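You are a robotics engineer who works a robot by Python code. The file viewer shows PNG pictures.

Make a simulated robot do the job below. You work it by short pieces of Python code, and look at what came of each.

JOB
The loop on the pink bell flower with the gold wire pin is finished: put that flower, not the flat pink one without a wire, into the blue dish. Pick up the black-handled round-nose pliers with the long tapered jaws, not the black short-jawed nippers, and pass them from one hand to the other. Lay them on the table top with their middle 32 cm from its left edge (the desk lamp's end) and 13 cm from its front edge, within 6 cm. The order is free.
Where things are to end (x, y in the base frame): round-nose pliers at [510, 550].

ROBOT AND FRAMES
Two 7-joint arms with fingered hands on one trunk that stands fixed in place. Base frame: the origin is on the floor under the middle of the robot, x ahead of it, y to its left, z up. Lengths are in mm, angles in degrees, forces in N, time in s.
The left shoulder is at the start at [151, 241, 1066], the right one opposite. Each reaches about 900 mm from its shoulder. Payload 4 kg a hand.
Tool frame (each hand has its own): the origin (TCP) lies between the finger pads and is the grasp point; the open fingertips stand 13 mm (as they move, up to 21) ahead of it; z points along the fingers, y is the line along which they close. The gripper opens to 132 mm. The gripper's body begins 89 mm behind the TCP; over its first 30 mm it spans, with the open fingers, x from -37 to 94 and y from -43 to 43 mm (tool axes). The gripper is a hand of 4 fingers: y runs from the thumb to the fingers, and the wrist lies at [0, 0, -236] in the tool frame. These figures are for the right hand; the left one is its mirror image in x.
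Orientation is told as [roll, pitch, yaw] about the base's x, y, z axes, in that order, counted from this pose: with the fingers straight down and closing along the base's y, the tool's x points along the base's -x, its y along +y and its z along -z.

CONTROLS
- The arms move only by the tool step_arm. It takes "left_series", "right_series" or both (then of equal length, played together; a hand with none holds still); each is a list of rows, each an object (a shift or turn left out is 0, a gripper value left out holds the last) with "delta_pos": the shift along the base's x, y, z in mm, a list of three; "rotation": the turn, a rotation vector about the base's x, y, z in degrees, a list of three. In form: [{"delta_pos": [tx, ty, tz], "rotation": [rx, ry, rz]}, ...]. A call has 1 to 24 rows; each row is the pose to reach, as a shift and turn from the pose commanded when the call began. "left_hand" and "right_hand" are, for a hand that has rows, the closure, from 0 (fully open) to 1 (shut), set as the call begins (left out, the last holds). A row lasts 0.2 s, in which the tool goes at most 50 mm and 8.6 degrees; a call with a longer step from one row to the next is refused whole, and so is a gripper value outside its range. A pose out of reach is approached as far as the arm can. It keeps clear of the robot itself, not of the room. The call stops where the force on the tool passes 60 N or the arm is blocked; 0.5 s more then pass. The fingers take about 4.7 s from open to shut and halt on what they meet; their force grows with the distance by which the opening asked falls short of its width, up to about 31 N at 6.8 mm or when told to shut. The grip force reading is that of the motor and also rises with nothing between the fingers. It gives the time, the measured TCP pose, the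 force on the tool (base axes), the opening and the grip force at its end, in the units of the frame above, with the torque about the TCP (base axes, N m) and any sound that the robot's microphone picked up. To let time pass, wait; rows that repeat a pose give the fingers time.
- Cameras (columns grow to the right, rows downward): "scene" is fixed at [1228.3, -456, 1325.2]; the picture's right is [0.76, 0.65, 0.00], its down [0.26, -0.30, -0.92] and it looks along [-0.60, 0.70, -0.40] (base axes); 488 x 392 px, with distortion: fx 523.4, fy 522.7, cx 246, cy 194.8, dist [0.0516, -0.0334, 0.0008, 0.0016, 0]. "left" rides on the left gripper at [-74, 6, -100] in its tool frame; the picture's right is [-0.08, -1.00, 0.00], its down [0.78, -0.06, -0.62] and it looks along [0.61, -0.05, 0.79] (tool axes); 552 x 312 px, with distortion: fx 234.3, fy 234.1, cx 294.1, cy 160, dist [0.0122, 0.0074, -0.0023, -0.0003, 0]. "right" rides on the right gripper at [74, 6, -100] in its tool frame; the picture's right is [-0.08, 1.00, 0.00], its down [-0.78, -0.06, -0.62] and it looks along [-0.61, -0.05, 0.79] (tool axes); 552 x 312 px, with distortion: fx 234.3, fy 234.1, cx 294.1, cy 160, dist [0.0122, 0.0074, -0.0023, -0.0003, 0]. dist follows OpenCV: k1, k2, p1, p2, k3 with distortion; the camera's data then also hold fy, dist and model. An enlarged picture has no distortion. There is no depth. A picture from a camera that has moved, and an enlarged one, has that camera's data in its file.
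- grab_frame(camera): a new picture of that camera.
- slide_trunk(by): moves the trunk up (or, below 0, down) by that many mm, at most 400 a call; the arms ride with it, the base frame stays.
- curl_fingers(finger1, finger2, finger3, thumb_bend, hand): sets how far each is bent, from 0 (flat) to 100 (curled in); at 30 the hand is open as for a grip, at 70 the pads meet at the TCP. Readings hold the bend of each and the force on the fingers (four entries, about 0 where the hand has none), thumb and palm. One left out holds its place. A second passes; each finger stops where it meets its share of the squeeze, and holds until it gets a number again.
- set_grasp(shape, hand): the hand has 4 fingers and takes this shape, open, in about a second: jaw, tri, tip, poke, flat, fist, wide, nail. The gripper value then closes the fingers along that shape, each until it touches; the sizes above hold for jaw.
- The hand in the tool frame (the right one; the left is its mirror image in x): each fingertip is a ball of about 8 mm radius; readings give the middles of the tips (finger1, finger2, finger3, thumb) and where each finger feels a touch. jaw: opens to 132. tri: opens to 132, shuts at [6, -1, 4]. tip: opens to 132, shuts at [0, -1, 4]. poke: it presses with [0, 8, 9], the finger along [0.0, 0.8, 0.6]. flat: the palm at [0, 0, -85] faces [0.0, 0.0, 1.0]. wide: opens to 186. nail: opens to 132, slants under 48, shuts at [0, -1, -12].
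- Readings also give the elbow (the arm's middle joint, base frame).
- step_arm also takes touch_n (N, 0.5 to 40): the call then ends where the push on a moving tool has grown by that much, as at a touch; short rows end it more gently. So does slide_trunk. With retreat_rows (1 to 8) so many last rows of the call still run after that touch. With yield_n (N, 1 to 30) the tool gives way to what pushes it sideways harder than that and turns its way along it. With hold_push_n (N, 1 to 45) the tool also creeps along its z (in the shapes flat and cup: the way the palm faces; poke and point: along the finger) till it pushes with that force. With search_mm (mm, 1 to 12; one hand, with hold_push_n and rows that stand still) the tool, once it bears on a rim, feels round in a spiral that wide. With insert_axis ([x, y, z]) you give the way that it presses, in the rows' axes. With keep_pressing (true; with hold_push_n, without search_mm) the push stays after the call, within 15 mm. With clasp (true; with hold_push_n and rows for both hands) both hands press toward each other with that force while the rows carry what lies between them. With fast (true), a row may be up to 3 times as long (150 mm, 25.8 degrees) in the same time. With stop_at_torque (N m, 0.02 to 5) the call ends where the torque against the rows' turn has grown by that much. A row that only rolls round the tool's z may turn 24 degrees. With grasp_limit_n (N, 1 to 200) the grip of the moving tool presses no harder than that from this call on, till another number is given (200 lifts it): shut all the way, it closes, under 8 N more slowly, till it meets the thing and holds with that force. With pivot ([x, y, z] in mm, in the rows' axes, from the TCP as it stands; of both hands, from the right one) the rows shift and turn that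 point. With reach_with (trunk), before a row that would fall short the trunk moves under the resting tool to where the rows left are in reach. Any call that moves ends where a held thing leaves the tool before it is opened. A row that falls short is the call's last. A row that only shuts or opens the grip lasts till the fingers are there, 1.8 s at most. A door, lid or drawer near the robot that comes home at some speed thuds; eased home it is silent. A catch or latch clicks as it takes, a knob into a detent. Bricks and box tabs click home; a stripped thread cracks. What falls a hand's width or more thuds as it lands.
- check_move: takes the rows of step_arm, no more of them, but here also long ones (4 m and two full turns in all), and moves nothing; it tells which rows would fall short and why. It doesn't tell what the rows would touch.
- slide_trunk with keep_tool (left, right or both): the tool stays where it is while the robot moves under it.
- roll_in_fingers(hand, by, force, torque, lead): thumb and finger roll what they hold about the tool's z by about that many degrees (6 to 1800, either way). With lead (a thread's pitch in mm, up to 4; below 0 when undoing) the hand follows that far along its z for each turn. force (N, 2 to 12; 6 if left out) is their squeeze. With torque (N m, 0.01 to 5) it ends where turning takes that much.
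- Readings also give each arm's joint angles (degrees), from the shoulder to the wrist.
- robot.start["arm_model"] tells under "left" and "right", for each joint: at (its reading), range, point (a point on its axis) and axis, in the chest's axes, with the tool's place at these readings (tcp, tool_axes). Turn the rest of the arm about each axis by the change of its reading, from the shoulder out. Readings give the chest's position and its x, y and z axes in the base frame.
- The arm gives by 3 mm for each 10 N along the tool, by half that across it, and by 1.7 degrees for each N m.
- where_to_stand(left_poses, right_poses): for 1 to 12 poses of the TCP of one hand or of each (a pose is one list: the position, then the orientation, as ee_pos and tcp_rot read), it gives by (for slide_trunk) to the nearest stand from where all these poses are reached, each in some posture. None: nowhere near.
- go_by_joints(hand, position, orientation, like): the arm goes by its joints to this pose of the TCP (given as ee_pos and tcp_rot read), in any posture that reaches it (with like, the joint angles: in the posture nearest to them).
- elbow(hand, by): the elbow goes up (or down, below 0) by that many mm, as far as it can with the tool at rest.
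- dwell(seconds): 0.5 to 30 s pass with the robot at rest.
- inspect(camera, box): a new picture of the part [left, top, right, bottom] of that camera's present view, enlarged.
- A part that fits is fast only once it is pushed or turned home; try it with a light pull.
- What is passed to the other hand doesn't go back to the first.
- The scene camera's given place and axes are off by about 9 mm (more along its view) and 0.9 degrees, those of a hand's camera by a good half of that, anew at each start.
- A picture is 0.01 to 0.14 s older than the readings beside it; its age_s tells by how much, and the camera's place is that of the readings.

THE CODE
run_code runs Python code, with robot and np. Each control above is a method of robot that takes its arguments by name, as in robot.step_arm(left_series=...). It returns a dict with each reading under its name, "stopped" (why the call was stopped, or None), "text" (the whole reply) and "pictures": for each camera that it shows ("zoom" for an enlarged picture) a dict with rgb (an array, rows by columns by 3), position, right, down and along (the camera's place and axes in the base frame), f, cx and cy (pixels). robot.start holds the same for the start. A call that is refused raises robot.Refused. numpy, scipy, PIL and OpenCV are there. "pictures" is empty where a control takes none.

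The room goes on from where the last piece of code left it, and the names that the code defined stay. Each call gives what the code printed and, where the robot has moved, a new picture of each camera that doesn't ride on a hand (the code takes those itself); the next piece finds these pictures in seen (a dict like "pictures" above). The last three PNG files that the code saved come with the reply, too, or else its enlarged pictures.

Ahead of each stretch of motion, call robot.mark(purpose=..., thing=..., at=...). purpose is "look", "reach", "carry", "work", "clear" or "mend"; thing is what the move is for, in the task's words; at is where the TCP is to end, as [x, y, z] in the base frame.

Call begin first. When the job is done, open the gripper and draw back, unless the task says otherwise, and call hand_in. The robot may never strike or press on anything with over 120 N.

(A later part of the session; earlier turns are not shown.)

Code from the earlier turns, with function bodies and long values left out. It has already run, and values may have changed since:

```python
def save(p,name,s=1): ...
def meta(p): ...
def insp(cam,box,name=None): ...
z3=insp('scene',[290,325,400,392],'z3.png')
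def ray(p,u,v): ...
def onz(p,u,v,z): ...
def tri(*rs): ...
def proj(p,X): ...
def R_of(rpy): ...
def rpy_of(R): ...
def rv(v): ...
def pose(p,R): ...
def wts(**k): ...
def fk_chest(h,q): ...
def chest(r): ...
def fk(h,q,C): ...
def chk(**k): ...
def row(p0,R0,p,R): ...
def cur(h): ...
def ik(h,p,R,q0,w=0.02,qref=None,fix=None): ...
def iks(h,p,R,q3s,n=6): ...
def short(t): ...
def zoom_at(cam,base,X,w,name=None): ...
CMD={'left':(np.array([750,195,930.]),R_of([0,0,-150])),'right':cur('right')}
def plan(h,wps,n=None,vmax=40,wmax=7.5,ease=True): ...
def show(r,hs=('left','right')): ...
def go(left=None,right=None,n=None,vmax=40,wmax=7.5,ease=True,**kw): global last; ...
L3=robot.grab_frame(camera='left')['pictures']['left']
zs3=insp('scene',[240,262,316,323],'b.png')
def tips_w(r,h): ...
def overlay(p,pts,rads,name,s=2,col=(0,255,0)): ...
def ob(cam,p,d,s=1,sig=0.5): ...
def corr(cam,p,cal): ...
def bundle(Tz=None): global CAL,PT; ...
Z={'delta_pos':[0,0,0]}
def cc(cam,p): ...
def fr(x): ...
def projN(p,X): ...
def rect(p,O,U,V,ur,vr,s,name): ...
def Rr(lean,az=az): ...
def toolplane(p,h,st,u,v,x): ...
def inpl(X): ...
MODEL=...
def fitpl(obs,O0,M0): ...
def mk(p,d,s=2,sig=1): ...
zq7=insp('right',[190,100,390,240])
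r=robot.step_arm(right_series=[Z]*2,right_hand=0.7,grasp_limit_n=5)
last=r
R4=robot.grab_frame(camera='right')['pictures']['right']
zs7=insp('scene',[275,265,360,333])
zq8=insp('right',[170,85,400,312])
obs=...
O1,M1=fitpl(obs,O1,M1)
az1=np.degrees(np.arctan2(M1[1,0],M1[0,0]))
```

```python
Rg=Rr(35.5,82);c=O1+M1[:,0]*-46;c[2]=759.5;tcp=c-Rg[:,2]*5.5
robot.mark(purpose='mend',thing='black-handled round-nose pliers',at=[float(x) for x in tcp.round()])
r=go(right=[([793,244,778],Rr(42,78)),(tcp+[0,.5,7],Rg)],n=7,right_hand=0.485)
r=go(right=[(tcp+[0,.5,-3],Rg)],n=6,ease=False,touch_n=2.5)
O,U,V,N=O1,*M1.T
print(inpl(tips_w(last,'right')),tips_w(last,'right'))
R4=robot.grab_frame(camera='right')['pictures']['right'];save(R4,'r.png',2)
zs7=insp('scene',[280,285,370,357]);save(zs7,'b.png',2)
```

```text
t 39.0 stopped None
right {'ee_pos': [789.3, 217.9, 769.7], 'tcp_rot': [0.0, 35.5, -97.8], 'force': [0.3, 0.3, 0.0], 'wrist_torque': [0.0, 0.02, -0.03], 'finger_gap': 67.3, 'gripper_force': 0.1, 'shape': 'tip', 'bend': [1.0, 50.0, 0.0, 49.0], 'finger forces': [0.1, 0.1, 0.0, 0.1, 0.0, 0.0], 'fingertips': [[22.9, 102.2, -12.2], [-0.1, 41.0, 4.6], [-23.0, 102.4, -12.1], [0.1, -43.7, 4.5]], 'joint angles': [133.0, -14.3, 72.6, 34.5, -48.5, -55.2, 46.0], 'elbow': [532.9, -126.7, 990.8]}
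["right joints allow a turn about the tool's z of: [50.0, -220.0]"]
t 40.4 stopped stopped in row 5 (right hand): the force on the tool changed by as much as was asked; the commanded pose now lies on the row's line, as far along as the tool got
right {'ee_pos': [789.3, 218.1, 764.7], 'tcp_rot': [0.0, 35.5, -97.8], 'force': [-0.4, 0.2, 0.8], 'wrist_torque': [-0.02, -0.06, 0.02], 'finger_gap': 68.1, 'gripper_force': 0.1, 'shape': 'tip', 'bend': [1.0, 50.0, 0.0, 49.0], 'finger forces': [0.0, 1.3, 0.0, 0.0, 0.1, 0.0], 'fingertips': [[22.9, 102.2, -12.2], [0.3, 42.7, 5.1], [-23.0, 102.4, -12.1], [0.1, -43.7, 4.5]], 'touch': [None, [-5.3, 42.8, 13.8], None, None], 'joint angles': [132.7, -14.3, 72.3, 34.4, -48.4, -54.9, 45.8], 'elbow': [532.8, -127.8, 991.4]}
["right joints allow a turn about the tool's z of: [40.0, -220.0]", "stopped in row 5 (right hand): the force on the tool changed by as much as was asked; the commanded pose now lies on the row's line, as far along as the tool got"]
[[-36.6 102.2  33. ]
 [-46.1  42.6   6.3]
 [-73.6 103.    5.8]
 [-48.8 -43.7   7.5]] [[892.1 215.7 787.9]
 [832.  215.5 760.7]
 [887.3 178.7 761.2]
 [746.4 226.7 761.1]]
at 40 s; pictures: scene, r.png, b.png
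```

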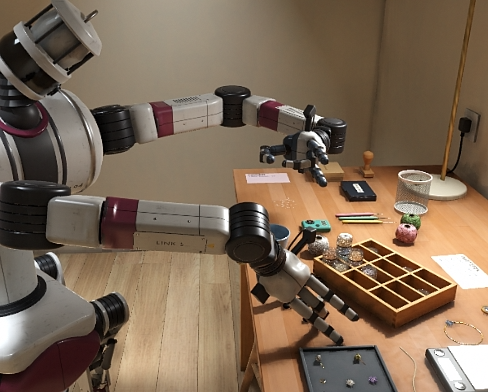

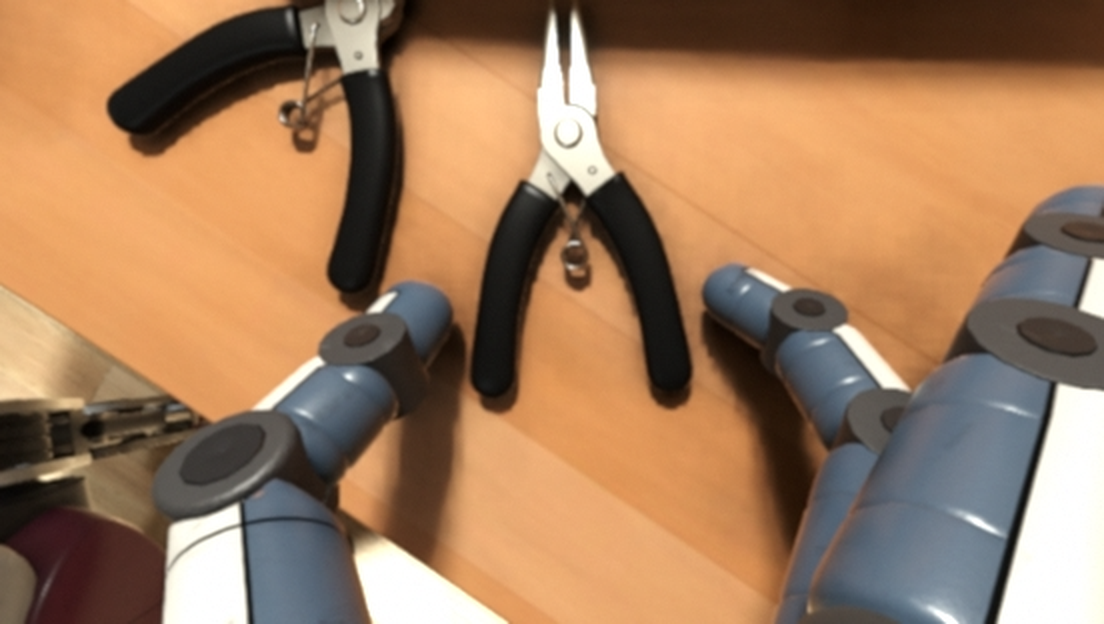

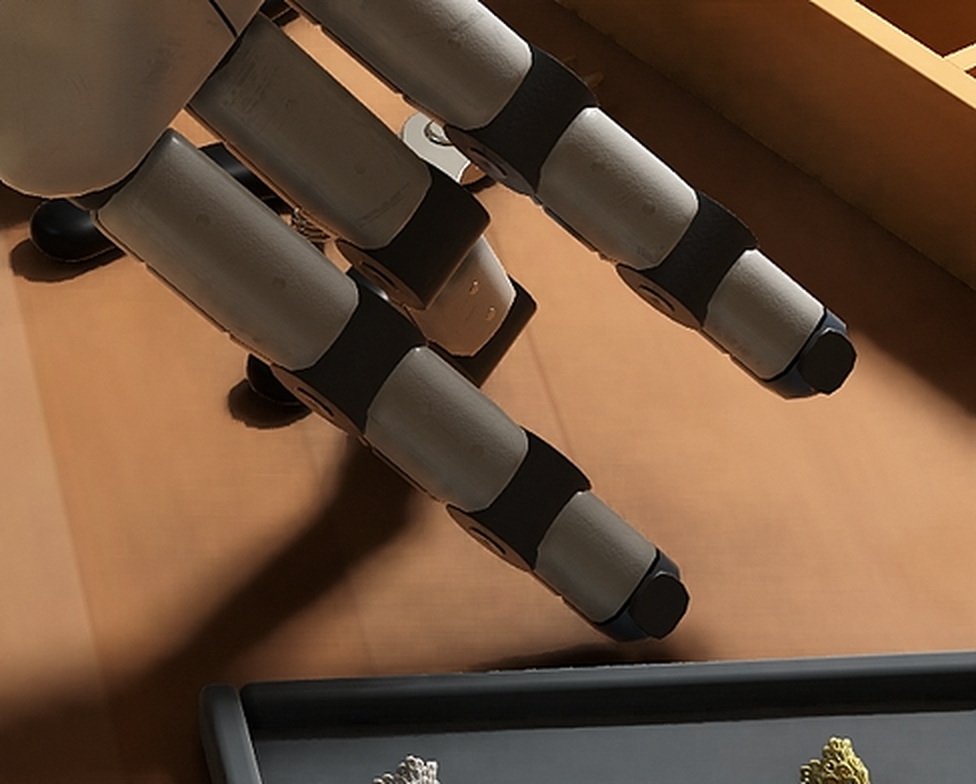

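```python
r=robot.step_arm(right_series=[Z]*4,right_hand=0.625,grasp_limit_n=6,hold_push_n=2.5);last=r;show(r,['right'])
CMD['right']=cur('right')
print(inpl(tips_w(last,'right')))
zq9=insp('right',[150,0,440,220]);save(zq9,'a.png',2)
```

```text
t 42.3 stopped None
right {'ee_pos': [789.5, 217.8, 765.2], 'tcp_rot': [0.3, 35.4, -97.5], 'force': [-0.5, -0.8, 5.5], 'mean force': [-0.3, 0.07, 3.34], 'wrist_torque': [-0.06, -0.14, -0.01], 'finger_gap': 44.5, 'gripper_force': 0.9, 'shape': 'tip', 'bend': [9.0, 57.0, 8.0, 56.0], 'finger forces': [0.0, 1.6, 1.7, 0.1, 2.3, 0.0], 'fingertips': [[23.5, 94.3, -5.8], [-0.3, 30.1, 5.1], [-23.0, 94.2, -5.0], [-0.5, -32.4, 3.2]], 'touch': [None, [-4.0, 25.4, 9.2], [-27.2, 94.2, 0.4], [-3.9, -27.6, 8.0]], 'joint angles': [132.8, -14.2, 72.2, 34.8, -48.6, -54.6, 45.9], 'elbow': [533.6, -126.5, 988.0]}
["right joints allow a turn about the tool's z of: [20.0, -220.0]"]
[[-32.6  94.3  29.1]
 [-47.1  30.3   6.7]
 [-69.7  95.    1.1]
 [-50.1 -32.1   8.4]]
at 42 s; pictures: scene, a.png
```

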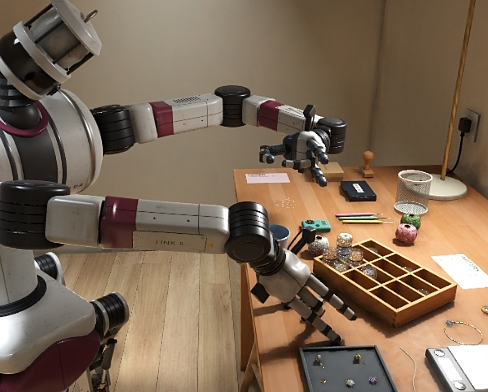

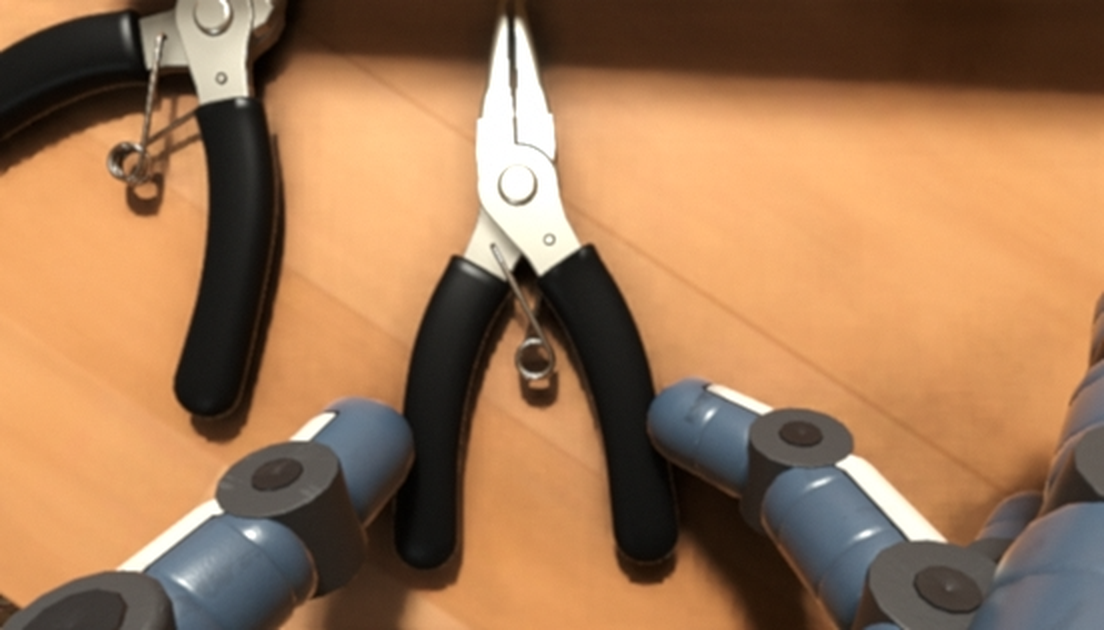

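```python
r=robot.step_arm(right_series=[Z]*3,right_hand=0.70,grasp_limit_n=6,hold_push_n=5);last=r;show(r,['right'])
CMD['right']=cur('right')
print(inpl(tips_w(last,'right')))
zq9=insp('right',[150,0,440,220]);save(zq9,'a.png',2)
zs7=insp('scene',[280,275,370,347]);save(zs7,'b.png',2)
```

```text
t 43.4 stopped None
right {'ee_pos': [790.2, 219.0, 764.9], 'tcp_rot': [0.4, 35.5, -97.7], 'force': [-0.5, 0.5, 6.5], 'mean force': [0.01, -0.42, 4.97], 'wrist_torque': [-0.07, -0.22, -0.05], 'finger_gap': 41.2, 'gripper_force': 4.7, 'shape': 'tip', 'bend': [19.0, 60.0, 10.0, 57.0], 'finger forces': [0.0, 2.4, 3.3, 0.0, 3.9, 0.0], 'fingertips': [[22.5, 86.2, -0.9], [0.2, 24.6, 3.7], [-23.3, 93.4, -4.8], [0.0, -30.0, 3.0]], 'touch': [None, [-2.9, 22.0, 9.2], [-27.2, 92.8, 0.6], [-4.3, -26.6, 7.7]], 'joint angles': [132.7, -14.4, 72.2, 34.4, -48.5, -54.7, 45.8], 'elbow': [540.0, -127.6, 988.4]}
["right joints allow a turn about the tool's z of: [10.0, -220.0]", 'heard: thud']
[[-29.8  86.7  24.5]
 [-46.5  25.4   7.9]
 [-68.9  94.6   0.6]
 [-48.3 -29.2   8.5]]
at 43 s; pictures: scene, a.png, b.png
```

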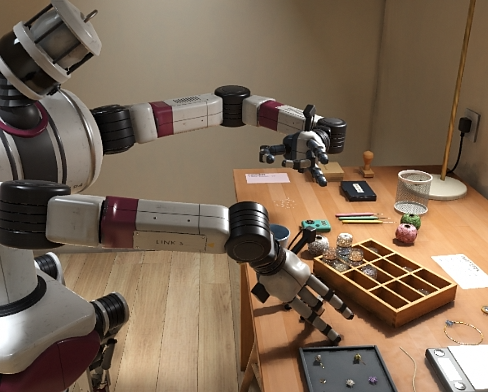

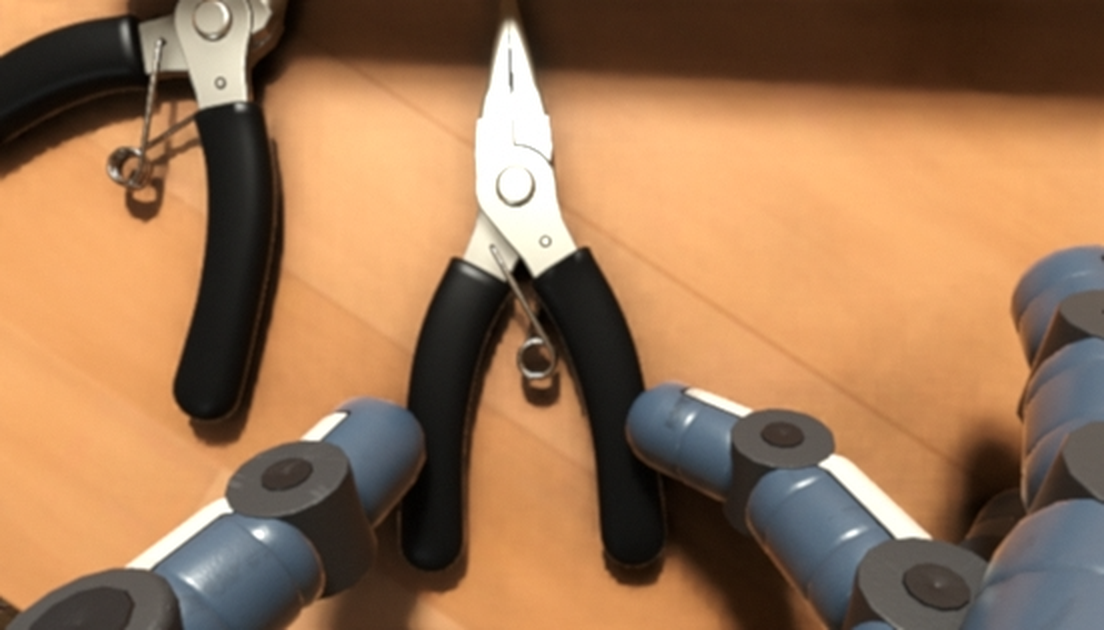

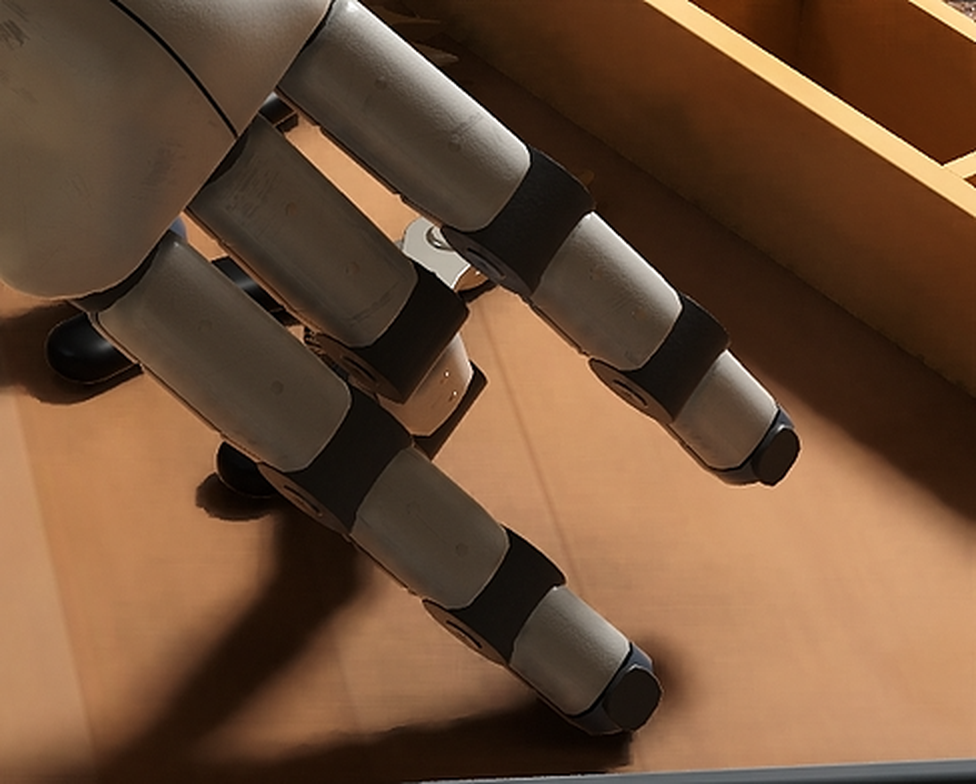

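```python
ze=insp('right',[0,150,200,312]);save(ze,'a.png',2)
cl=cc('left',L3)
E=[onz(cl,u/2,v/2,750) for u,v in ((0,160),(400,100),(700,46),(940,2))]
print(E,[round(e[0]+e[1],1) for e in E])
cs=cc('scene',zs3)
E2=[onz(cs,u/2,v/2,750) for u,v in ((58,20),(125,420),(190,780))];print(E2,[round(e[0]+e[1],1) for e in E2])
print('tray',onz(cc('scene',zs7),976/2,765/2,759),onz(cc('scene',z3),40,189,759),onz(cc('scene',z3),383,174,759))
for pp,azz,lean in (([762,205],70,30),([748,188],57,22),([738,165],46,16),([738,165],46,12),([738,165],46,10)):
    R=Rr(lean,azz);t=np.array(pp+[765.]);print(pp,lean,t+R@[-23,93,-5],short(chk(right_series=[row(*CMD['right'],t,R)])))
```

```text
[array([845.9,  31.1, 750. ]), array([757.6, 119.5, 750. ]), array([698.1, 178.3, 750. ]), array([657.1, 219.7, 750. ])] [np.float64(877.1), np.float64(877.0), np.float64(876.4), np.float64(876.9)]
[array([599. , 275.6, 750. ]), array([683. , 193.7, 750. ]), array([746.4, 132.8, 750. ])] [np.float64(874.6), np.float64(876.7), np.float64(879.2)]
tray [934.8 202.1 759. ] [850.5 119.4 759. ] [941.4 209.8 759. ]
[762, 205] 30 [841.7 152.1 757.8] every row is in reach
[748, 188] 22 [813.4 117.9 761. ] every row is in reach
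[738, 165] 16 [788.6  83.5 763.5] every row is in reach
[738, 165] 12 [788.5  83.5 765.1] every row is in reach
[738, 165] 10 [788.6  83.5 765.9] every row is in reach
at 43 s; pictures: scene, a.png
```

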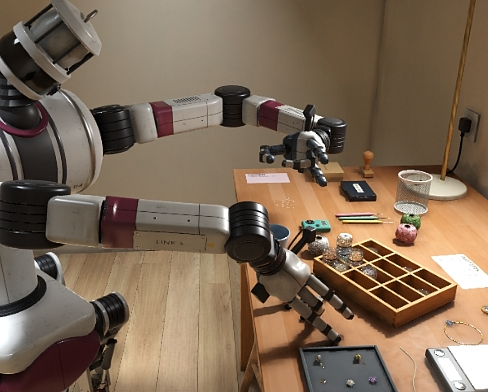

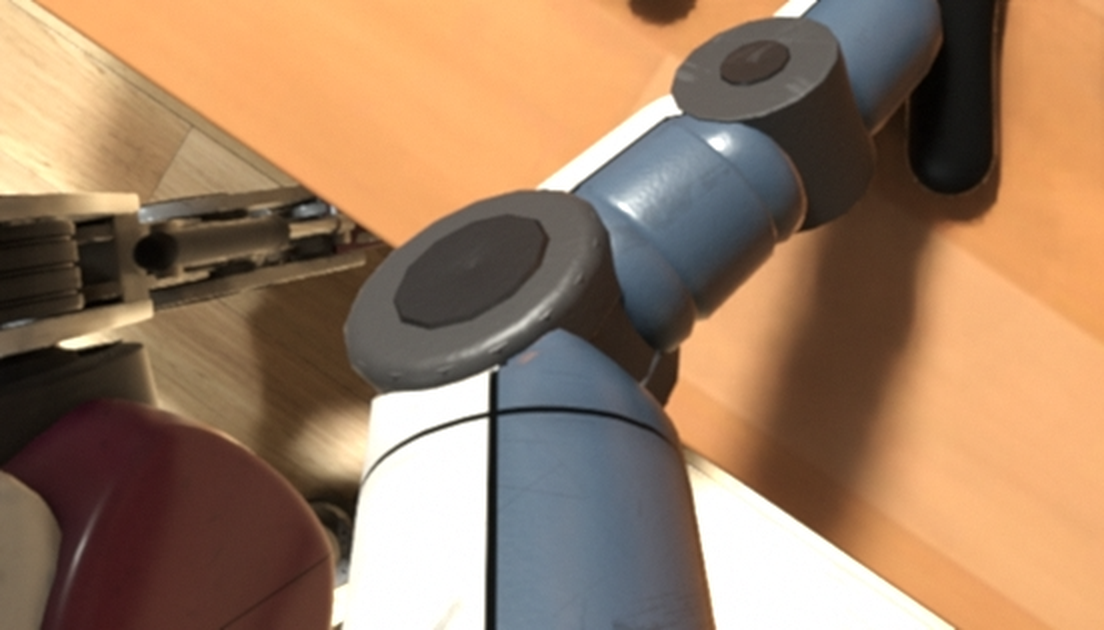

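```python
def minlean(xy,azz,z=752):
    for lean in (0,2,4,6,8,10,12,14,17,20,24):
        if chk(right_series=[row(*CMD['right'],[xy[0],xy[1],z],Rr(lean,azz))]).startswith('every'): return lean
for s in (-30,0,30):
    for d in (10,20,30,45,60):
        xy=np.array([725,152])+s*np.array([.707,-.707])+d*np.array([.707,.707])
        print(s,d,xy,[minlean(xy,azz) for azz in (35,45,60)])
```

```text
-30 10 [710.9 180.3] [10, 10, 10]
-30 20 [717.9 187.3] [14, 12, 12]
-30 30 [725.  194.4] [17, 14, 14]
-30 45 [735.6 205. ] [20, 20, 17]
-30 60 [746.2 215.6] [24, 24, 24]
0 10 [732.1 159.1] [8, 8, 8]
0 20 [739.1 166.1] [10, 10, 10]
0 30 [746.2 173.2] [14, 12, 12]
0 45 [756.8 183.8] [17, 17, 17]
0 60 [767.4 194.4] [20, 20, 20]
30 10 [753.3 137.9] [8, 6, 8]
30 20 [760.4 144.9] [10, 10, 10]
30 30 [767.4 152. ] [12, 12, 12]
30 45 [778.  162.6] [17, 17, 17]
30 60 [788.6 173.2] [20, 20, 20]
at 43 s; pictures: scene
```

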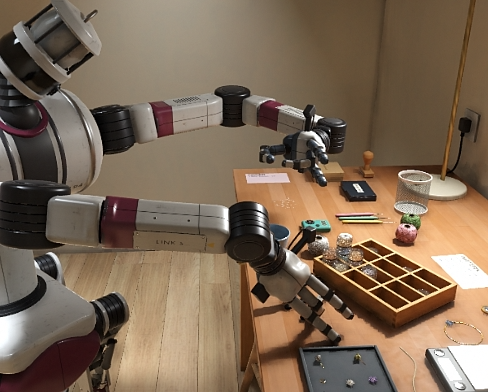

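```python
robot.mark(purpose='mend',thing='black-handled round-nose pliers',at=[733,160,765])
z0=CMD['right'][0][2]
w=[([765,207,z0],Rr(31,72)),([748,188,z0],Rr(23,57))]
print(short(chk(right_series=plan('right',w,10))))
r=go(right=w,n=10,hold_push_n=4.5)
R5=robot.grab_frame(camera='right')['pictures']['right'];save(R5,'r.png',2)
zs7=insp('scene',[255,275,345,347]);save(zs7,'b.png',2)
```

```text
every row is in reach
t 45.9 stopped None
right {'ee_pos': [747.9, 190.7, 765.3], 'tcp_rot': [0.0, 23.2, -123.1], 'force': [1.3, 1.9, 11.4], 'wrist_torque': [0.03, -0.02, 0.04], 'finger_gap': 40.6, 'gripper_force': 4.9, 'shape': 'tip', 'bend': [18.0, 59.0, 13.0, 57.0], 'finger forces': [0.0, 7.4, 0.0, 0.0, 6.2, 0.0], 'fingertips': [[23.7, 87.7, -0.6], [0.3, 26.3, 4.4], [-23.4, 89.8, -1.3], [-0.4, -28.8, 3.1]], 'touch': [None, [-1.8, 22.9, 7.9], None, [-2.7, -24.4, 8.2]], 'joint angles': [149.4, -13.8, 54.7, 59.3, -51.0, -46.3, 92.7], 'elbow': [520.6, -136.7, 1075.3]}
["right joints allow a turn about the tool's z of: [20.0, -270.0]"]
at 46 s; pictures: scene, r.png, b.png
```

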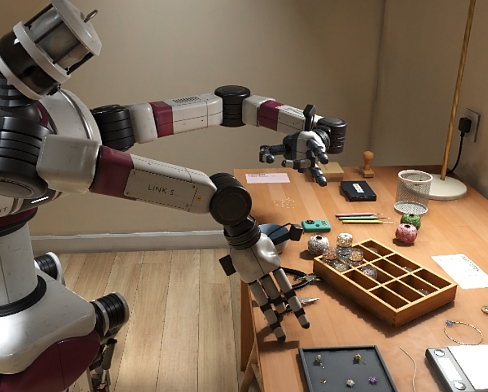

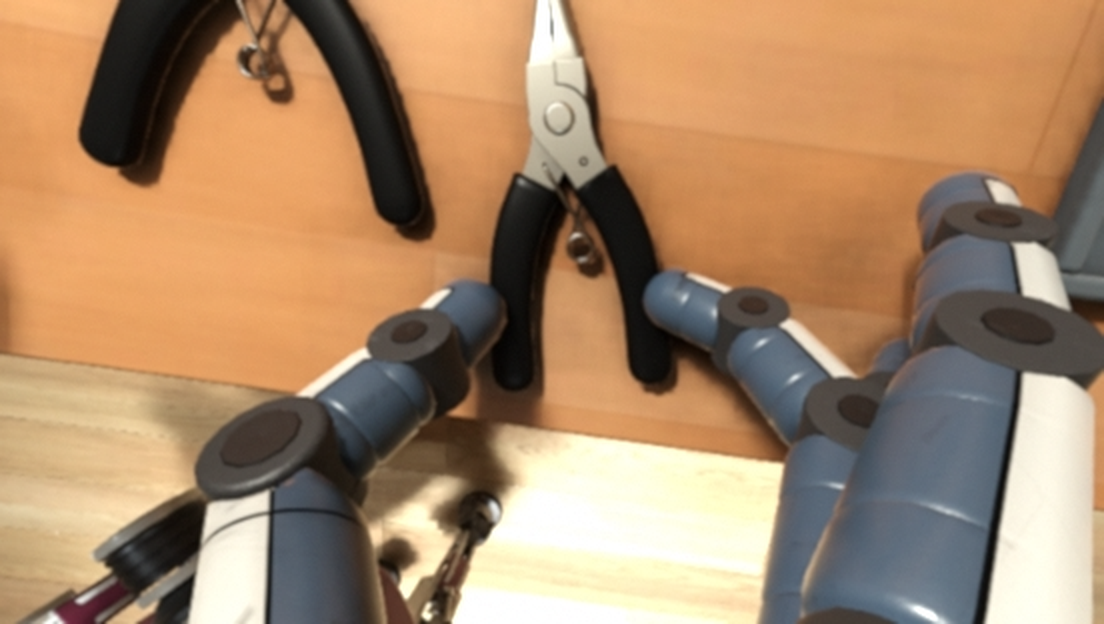

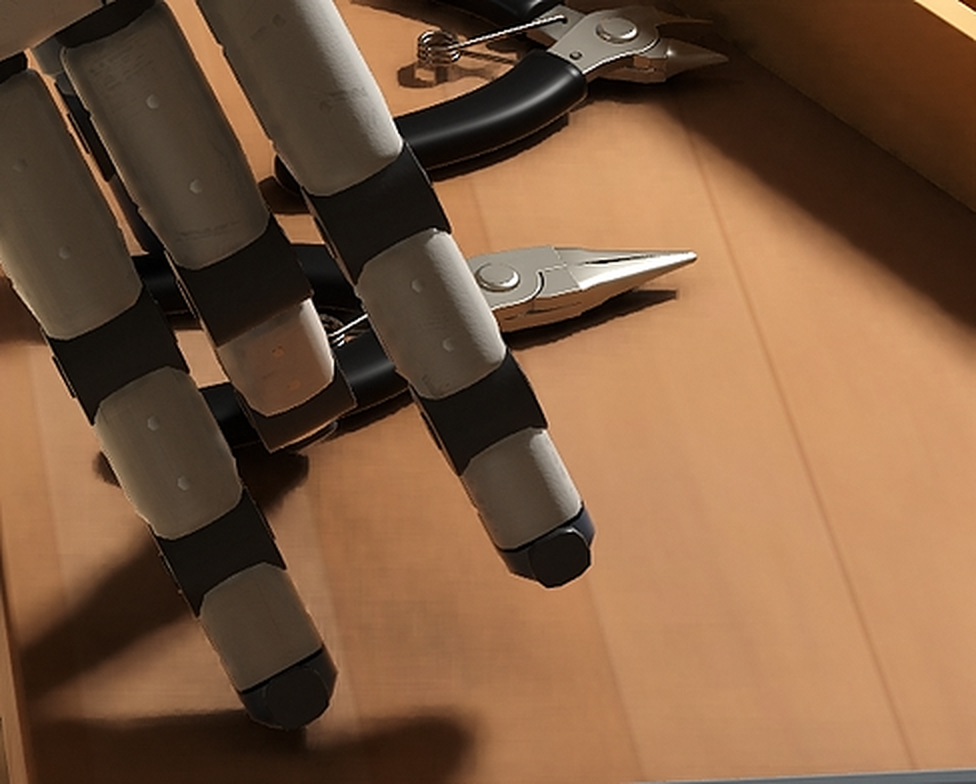

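```python
z0=CMD['right'][0][2]
w=[([736,162,z0+1.2],Rr(14,36))]
print(short(chk(right_series=plan('right',w,8))))
r=go(right=w,n=8,hold_push_n=4.5)
st8=last
R5=robot.grab_frame(camera='right')['pictures']['right'];save(R5,'r.png',2)
zs8=insp('scene',[240,280,330,352]);save(zs8,'b.png',2)
print(tips_w(last,'right'))
```

```text
every row is in reach
t 48.0 stopped None
right {'ee_pos': [736.3, 162.5, 764.5], 'tcp_rot': [-0.7, 14.1, -143.6], 'force': [2.4, 2.4, 7.5], 'wrist_torque': [0.02, 0.0, 0.0], 'finger_gap': 40.9, 'gripper_force': 5.1, 'shape': 'tip', 'bend': [21.0, 60.0, 20.0, 57.0], 'finger forces': [0.0, 5.4, 0.0, 0.0, 5.2, 0.0], 'fingertips': [[23.1, 84.4, 0.4], [0.6, 25.3, 4.1], [-23.3, 84.0, 0.7], [-0.4, -28.8, 3.1]], 'touch': [None, [-1.0, 22.3, 8.4], None, [-1.5, -24.4, 9.9]], 'joint angles': [150.4, -15.4, 55.4, 58.2, -54.7, -57.5, 115.9], 'elbow': [515.3, -128.1, 1081.3]}
["right joints allow a turn about the tool's z of: [0.0, -290.0]"]
[[804.7 108.1 768.7]
 [752.6 143.2 760.4]
 [768.3  81.7 757.1]
 [719.4 185.9 761.7]]
at 48 s; pictures: scene, r.png, b.png
```

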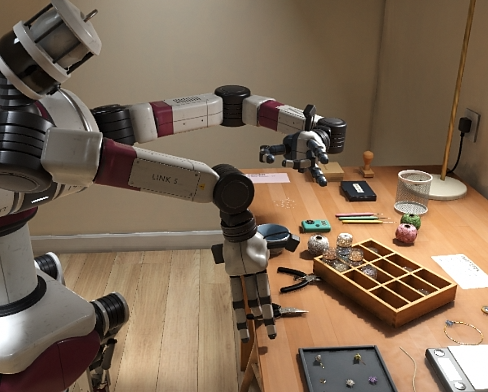

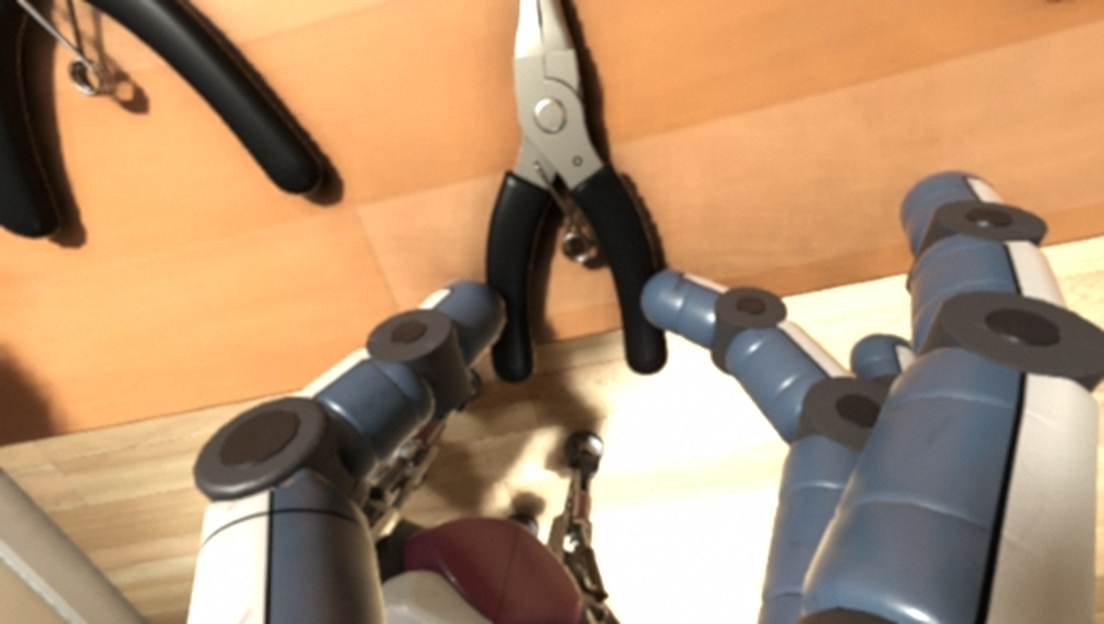

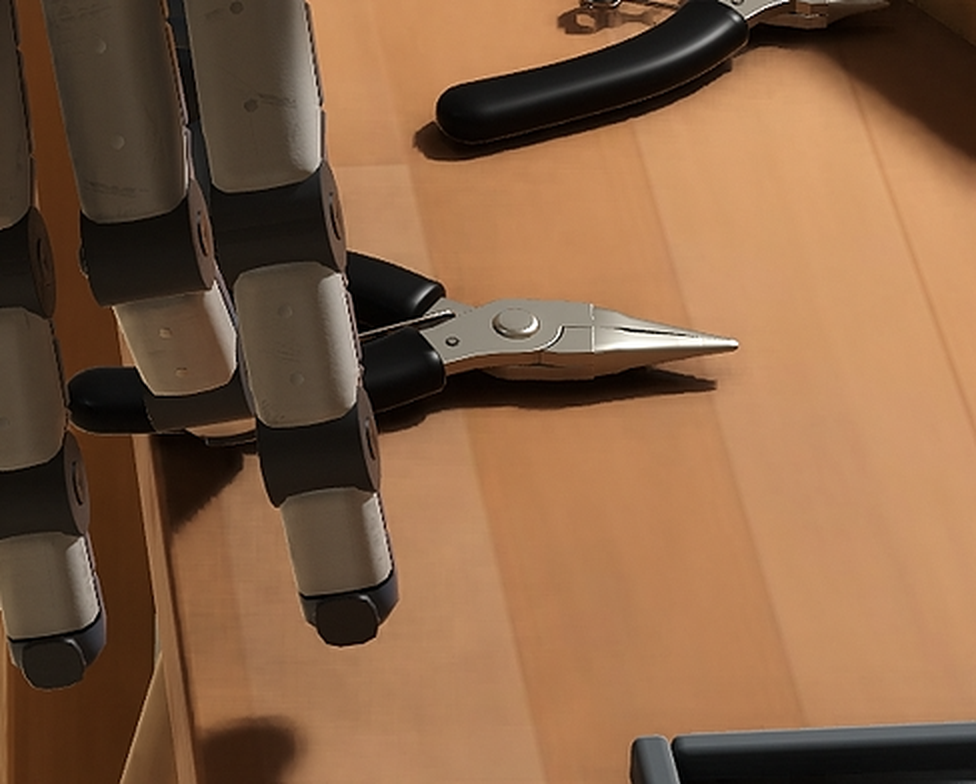

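```python
robot.mark(purpose='mend',thing='black-handled round-nose pliers',at=[748,171,750])
p0=CMD['right'][0]
rows=[row(*CMD['right'],p0+d,Rr(l,36)) for d,l in (([0,0,1.5],14),([0,0,2.5],14),([0,0,4],14),([2,1.5,10],13.5),([7,5,18],13),([11,8,22],12.5))]
r=robot.step_arm(right_series=rows,right_hand=0.53);last=r;show(r,['right']);CMD['right']=(p0+[11,8,22],Rr(12.5,36))
r=robot.set_grasp(shape='nail',hand='right');last=r
r=go(right=[(CMD['right'][0]+[0,0,-8],Rr(12.5,36))],n=12,ease=False,right_hand=0.60)
st9=last
R6=robot.grab_frame(camera='right')['pictures']['right'];save(R6,'r.png',2)
zs9=insp('scene',[240,280,330,352]);save(zs9,'b.png',2)
```

```text
t 50.1 stopped None
right {'ee_pos': [744.1, 169.1, 784.4], 'tcp_rot': [0.3, 12.3, -144.7], 'force': [-0.1, -0.1, 0.7], 'wrist_torque': [-0.02, 0.01, 0.02], 'finger_gap': 62.7, 'gripper_force': 0.1, 'shape': 'tip', 'bend': [0.0, 51.0, 2.0, 51.0], 'finger forces': [0.1, 0.1, 0.0, 0.0, 0.0, 0.1], 'fingertips': [[23.3, 102.7, -11.6], [0.2, 38.4, 5.1], [-22.9, 100.3, -9.7], [-0.2, -41.0, 4.3]], 'joint angles': [140.5, -15.0, 75.6, 49.2, -76.1, -73.8, 117.6], 'elbow': [527.1, -123.4, 1035.6]}
["right joints allow a turn about the tool's z of: [10.0, -290.0]"]
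t 55.5 stopped None
right {'ee_pos': [745.5, 167.4, 775.5], 'tcp_rot': [0.3, 12.3, -144.7], 'force': [0.3, -0.2, -0.5], 'wrist_torque': [0.0, 0.0, -0.02], 'finger_gap': 52.7, 'gripper_force': 0.1, 'shape': 'nail', 'bend': [5.0, 57.0, 3.0, 42.0], 'finger forces': [0.1, 0.0, 0.0, 0.0, 0.0, 0.1], 'fingertips': [[23.8, 99.2, -8.3], [0.0, 34.2, -8.1], [-22.8, 100.2, -9.7], [-0.1, -35.9, -9.1]], 'joint angles': [138.8, -14.9, 77.0, 48.9, -78.7, -74.0, 117.7], 'elbow': [528.6, -122.4, 1025.9]}
["right joints allow a turn about the tool's z of: [40.0, -290.0]"]
at 55 s; pictures: scene, r.png, b.png
```

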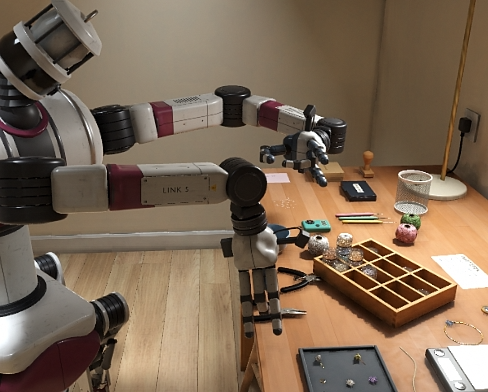

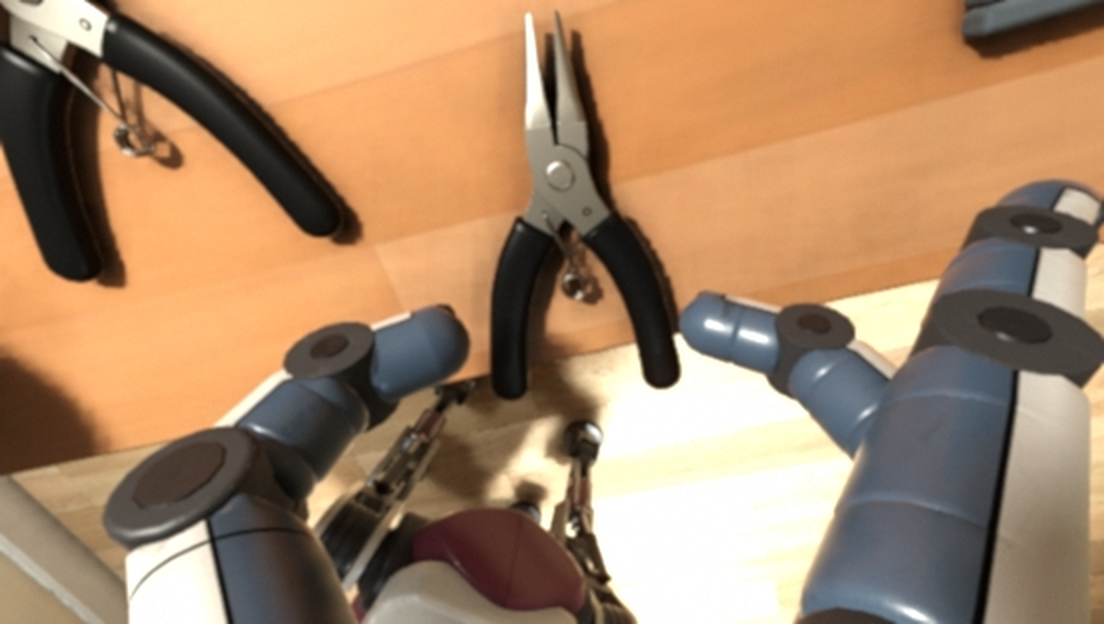

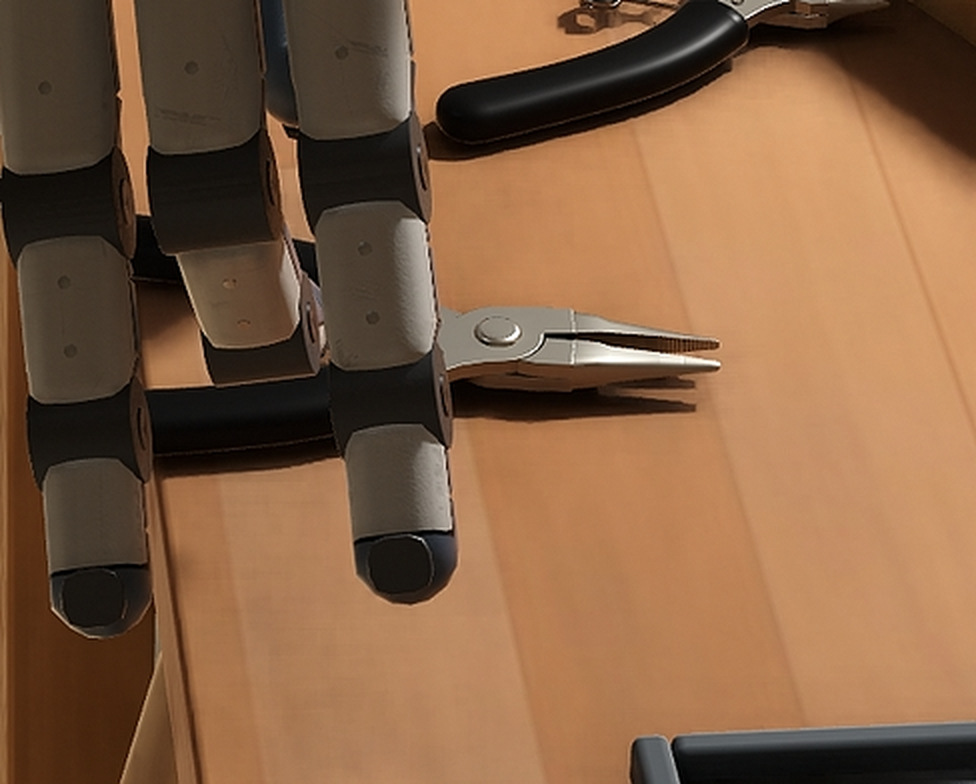

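```python
obs=mk(cc('right',R6),{'tipA':(528,15),'tipB':(557,13),'piv':(560,174),'riv':(587,211),'spr':(546,217),'coil':(573,285),'hA':(510,380),'hB':(661,369)})+mk(cc('scene',zs9),{'tipA':(717,344),'tipB':(718,366),'piv':(497,328)})
O1,M1=fitpl(obs,np.array([775,190,754.]),rv([0,0,-45])@M1);print(O1,M1.round(3).T.tolist())
O,U,V,N=O1,*M1.T
az1=np.degrees(np.arctan2(U[1],U[0]));print(az1)
def din(X): return (X[0]+X[1]-877)/2**.5
for u in (-20,-28,-30,-50): print(u,O+U*u,din(O+U*u))
c6=cc('right',R6)
for nm,(u,v),x in (('th dip',(328,347),11),('th tip',(432,345),0),('f dip',(814,322),9),('f tip',(710,323),0)):
    print(nm,toolplane(c6,'right',st9,u/2,v/2,x))
for lean in (10,11,12,13,14):
    R=Rr(lean,az1);c=O+U*-29;c[2]=758;t=c+R[:,2]*8
    print(lean,t,t+R@[-23,100,-10],din(t+R@[-23,100,-10]),t+R@[23,100,-10],din(t+R@[23,100,-10]),short(chk(right_series=[row(*CMD['right'],t,R)])))
print(CMD['right'][0],cur('right')[0])
```

```text
res [0.2 0.4 0.9 0.5 1.1 0.3 0.4 0.5 0.5 0.3 1.3]
[772.6 189.9 753.8] [[0.807, 0.587, 0.064], [0.589, -0.808, -0.006], [-0.048, -0.043, 0.998]]
36.03733814684759
-20 [756.4 178.2 752.5] 40.72541040559923
-28 [750.  173.5 752. ] 32.8392436759743
-30 [748.4 172.3 751.9] 30.86770199356797
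-50 [732.2 160.5 750.6] 11.152285169505623
th dip [ 11.  -55.7 -16.8]
th tip [  0.  -38.2  -4.9]
f dip [  9.   52.7 -15.5]
f tip [ 0.  33.5 -2.5]
10 [750.3 173.7 750.1] [789.4  78.5 756. ] -6.4426776618965995 [826.  105.1 764. ] 38.305355255037654 right hand would fall short: row 1 (row 1: the arm would meet the robot's body; short by 27.0 mm and 2.0 degrees; no clear posture reaches the last pose from here; it doe
11 [750.4 173.8 750.1] [789.4  78.5 755.6] -6.4043203265985165 [826.  105.1 764.4] 38.19919277808465 right hand would fall short: row 1 (row 1: the arm would meet the robot's body; short by 26.0 mm and 1.0 degrees; no clear posture reaches the last pose from here; it doe
12 [750.5 173.9 750.2] [789.5  78.5 755.2] -6.359054835012749 [825.9 105.  764.7] 38.08635179524357 right hand would fall short: row 1 (row 1: the arm would meet the robot's body; short by 25.0 mm and 0.0 degrees; no clear posture reaches the last pose from here; it doe
13 [750.6 173.9 750.2] [789.5  78.6 754.8] -6.3068949754467685 [825.8 104.9 765.1] 37.96686667897088 every row is in reach
14 [750.7 174.  750.2] [789.6  78.6 754.4] -6.247856636299002 [825.7 104.9 765.5] 37.84077382559053 every row is in reach
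[747.3 170.5 778.5] [745.5 167.4 775.5]
at 55 s; pictures: scene
```

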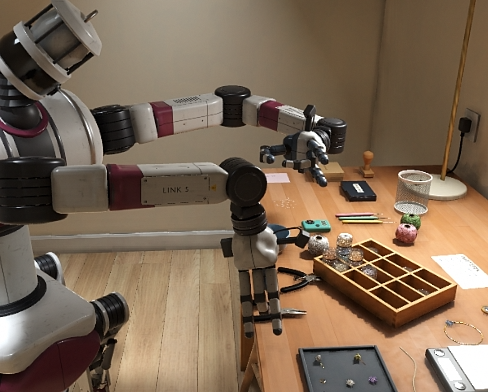

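```python
hA=onz(c6,255,190,754.3);hB=onz(c6,330.5,184.5,754.3);pv=onz(c6,280,87,757);print(hA,hB,np.linalg.norm(hA-hB),pv,onz(cc('scene',zs9),248.5,164,757),np.linalg.norm((pv-(hA+hB)/2)[:2]))
U=pv-(hA+hB)/2;U[2]=0;U/=np.linalg.norm(U);N=np.array([0,0,1.]);V=np.cross(U,N);O=np.array([pv[0],pv[1],754.])
print(np.degrees(np.arctan2(U[1],U[0])))
CMD['right']=cur('right')
Rg=Rr(13.5,33.5);c=O+U*-29;c[2]=758;t=c+Rg[:,2]*8
print(t,short(chk(right_series=[row(*CMD['right'],t,Rg)])))
if chk(right_series=[row(*CMD['right'],t,Rg)]).startswith('every'):
    robot.mark(purpose='mend',thing='black-handled round-nose pliers',at=[float(x) for x in t.round()])
    r=go(right=[(t+[0,0,14],Rg),(t+[0,0,-3],Rg)],n=10,touch_n=2.5)
    print(inpl(tips_w(last,'right')))
    zq=insp('right',[130,0,450,230]);save(zq,'a.png',2)
    zs9=insp('scene',[240,280,330,352]);save(zs9,'b.png',2)
```

```text
[706.3 172.1 754.3] [736.  131.7 754.3] 50.164298882698965 [773.1 190.3 757. ] [770.8 191.6 757. ] 64.57334848088867
36.47267613687232
[751.3 174.1 750.2] right hand would fall short: row 1 (row 1: the arm would meet the robot's body; short by 18.0 mm and 1.0 degrees; no clear posture reaches the last pose from here; it doe
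at 55 s; pictures: scene
```

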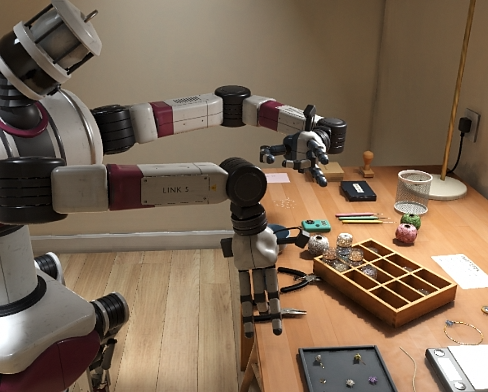

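```python
O=np.array([772.5,190.5,754.])
Rg=Rr(14.5,34.5);c=O+U*-29;c[2]=758;t=c+Rg[:,2]*7
w=[(t+[0,0,14],Rg),(t+[0,0,-3],Rg)]
ck=chk(right_series=plan('right',w,10));print(t,short(ck))
if ck.startswith('every'):
    robot.mark(purpose='mend',thing='black-handled round-nose pliers',at=[float(x) for x in t.round()])
    r=go(right=w,n=10,touch_n=2.5)
    print(inpl(tips_w(last,'right')))
    zq=insp('right',[130,0,450,230]);save(zq,'a.png',2)
    zs9=insp('scene',[240,280,330,352]);save(zs9,'b.png',2)
```

```text
[750.6 174.3 751.2] every row is in reach
t 58.3 stopped stopped in row 10 (right hand): the force on the tool changed by as much as was asked; the commanded pose now lies on the row's line, as far along as the tool got
right {'ee_pos': [750.4, 176.4, 752.7], 'tcp_rot': [0.1, 14.1, -145.1], 'force': [-0.3, 0.3, 1.6], 'wrist_torque': [-0.01, 0.02, 0.02], 'finger_gap': 52.5, 'gripper_force': 0.0, 'shape': 'nail', 'bend': [1.0, 57.0, 3.0, 42.0], 'finger forces': [0.0, 0.0, 0.0, 0.0, 1.4, 0.0], 'fingertips': [[22.5, 101.7, -11.8], [0.0, 34.2, -8.1], [-22.8, 100.2, -9.7], [-0.1, -35.9, -9.1]], 'touch': [None, None, None, [-5.8, -32.2, 0.9]], 'joint angles': [134.4, -14.9, 80.2, 48.7, -85.7, -72.7, 119.2], 'elbow': [531.5, -123.1, 1004.8]}
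["right joints allow a turn about the tool's z of: [40.0, -290.0]", "stopped in row 10 (right hand): the force on the tool changed by as much as was asked; the commanded pose now lies on the row's line, as far along as the tool got"]
[[-10.  100.4  15.8]
 [-29.1  32.3   6.6]
 [-53.4  97.7   2.7]
 [-27.5 -37.8   7.4]]
at 58 s; pictures: scene, a.png, b.png
```

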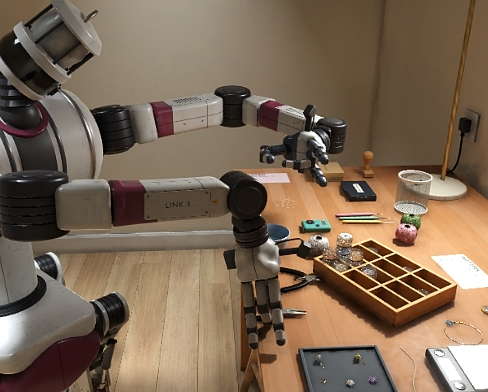

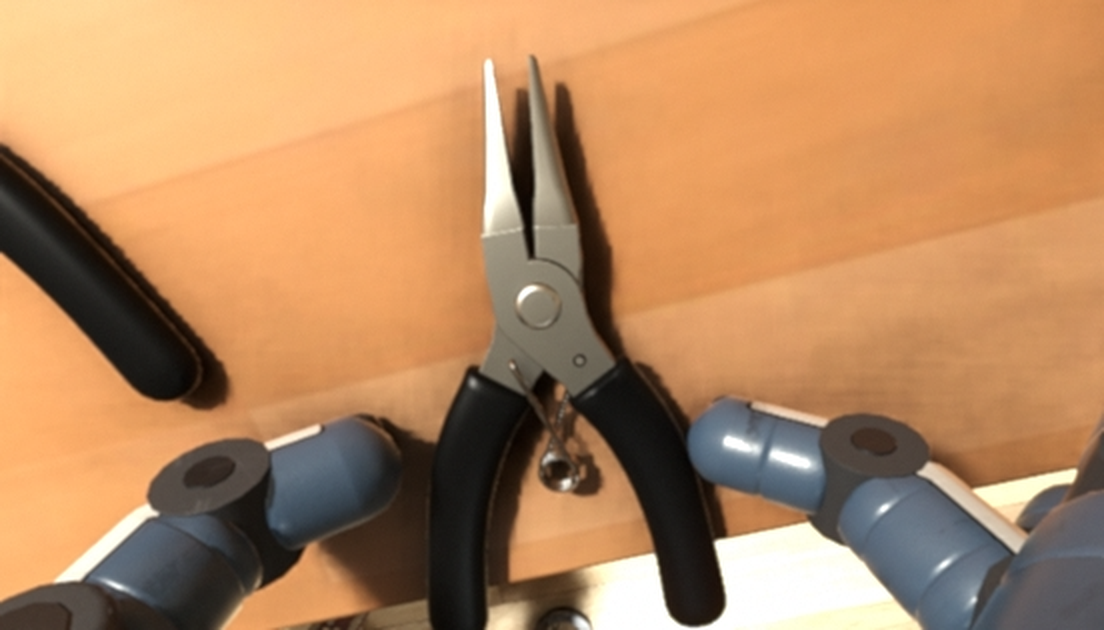

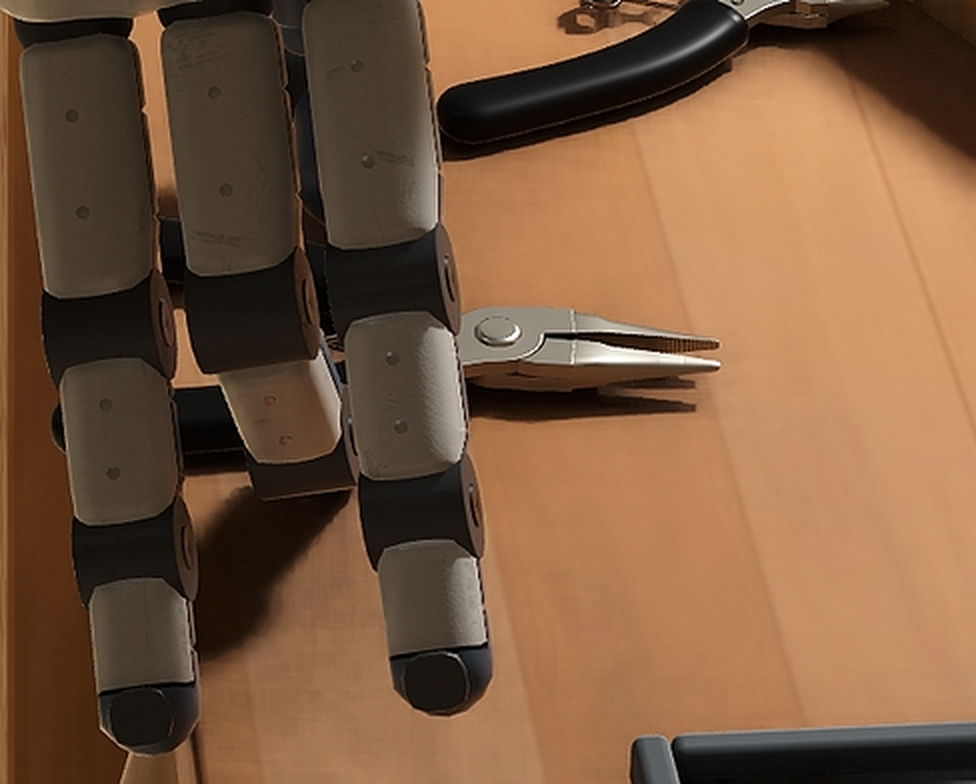

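```python
d=[float(x) for x in V*2+[0,0,-0.5]]
r=robot.step_arm(right_series=[{'delta_pos':d}]*7,right_hand=0.66,grasp_limit_n=5,hold_push_n=3.5);last=r;show(r,['right'])
CMD['right']=cur('right')
def touches(r,h):
    P=np.array(r[h+'_ee_pos']);R=R_of(r[h+'_tcp_rot'])
    return [None if t is None else inpl(P+R@t) for t in r.get(h+'_touch',[])]
print(inpl(tips_w(last,'right')),touches(last,'right'))
zq=insp('right',[130,0,450,230]);save(zq,'a.png',2)
```

```text
t 59.9 stopped None
right {'ee_pos': [753.7, 174.1, 746.9], 'tcp_rot': [0.2, 14.1, -145.1], 'force': [-0.7, -0.7, 4.1], 'mean force': [-0.07, 0.07, 0.52], 'wrist_torque': [0.0, -0.02, 0.0], 'finger_gap': 43.0, 'gripper_force': 0.2, 'shape': 'nail', 'bend': [1.0, 60.0, 1.0, 42.0], 'finger forces': [0.0, 1.9, 0.0, 0.0, 1.9, 0.0], 'fingertips': [[23.4, 101.4, -11.6], [0.2, 30.9, -10.9], [-22.5, 101.3, -12.3], [0.0, -31.8, -11.4]], 'touch': [None, [-4.7, 26.0, -2.0], None, [-4.7, -26.3, -4.0]], 'joint angles': [134.1, -14.9, 79.8, 48.3, -85.7, -72.3, 118.8], 'elbow': [532.5, -122.1, 1002.0]}
["right joints allow a turn about the tool's z of: [30.0, -290.0]"]
[[ -7.9 103.9  10.2]
 [-28.2  32.8   3.6]
 [-52.5 102.5  -0.3]
 [-26.7 -29.9   3.8]] [None, array([-30.6,  27.9,  -6.2]), None, array([-29.7, -24.4,  -4.5])]
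at 60 s; pictures: scene, a.png
```

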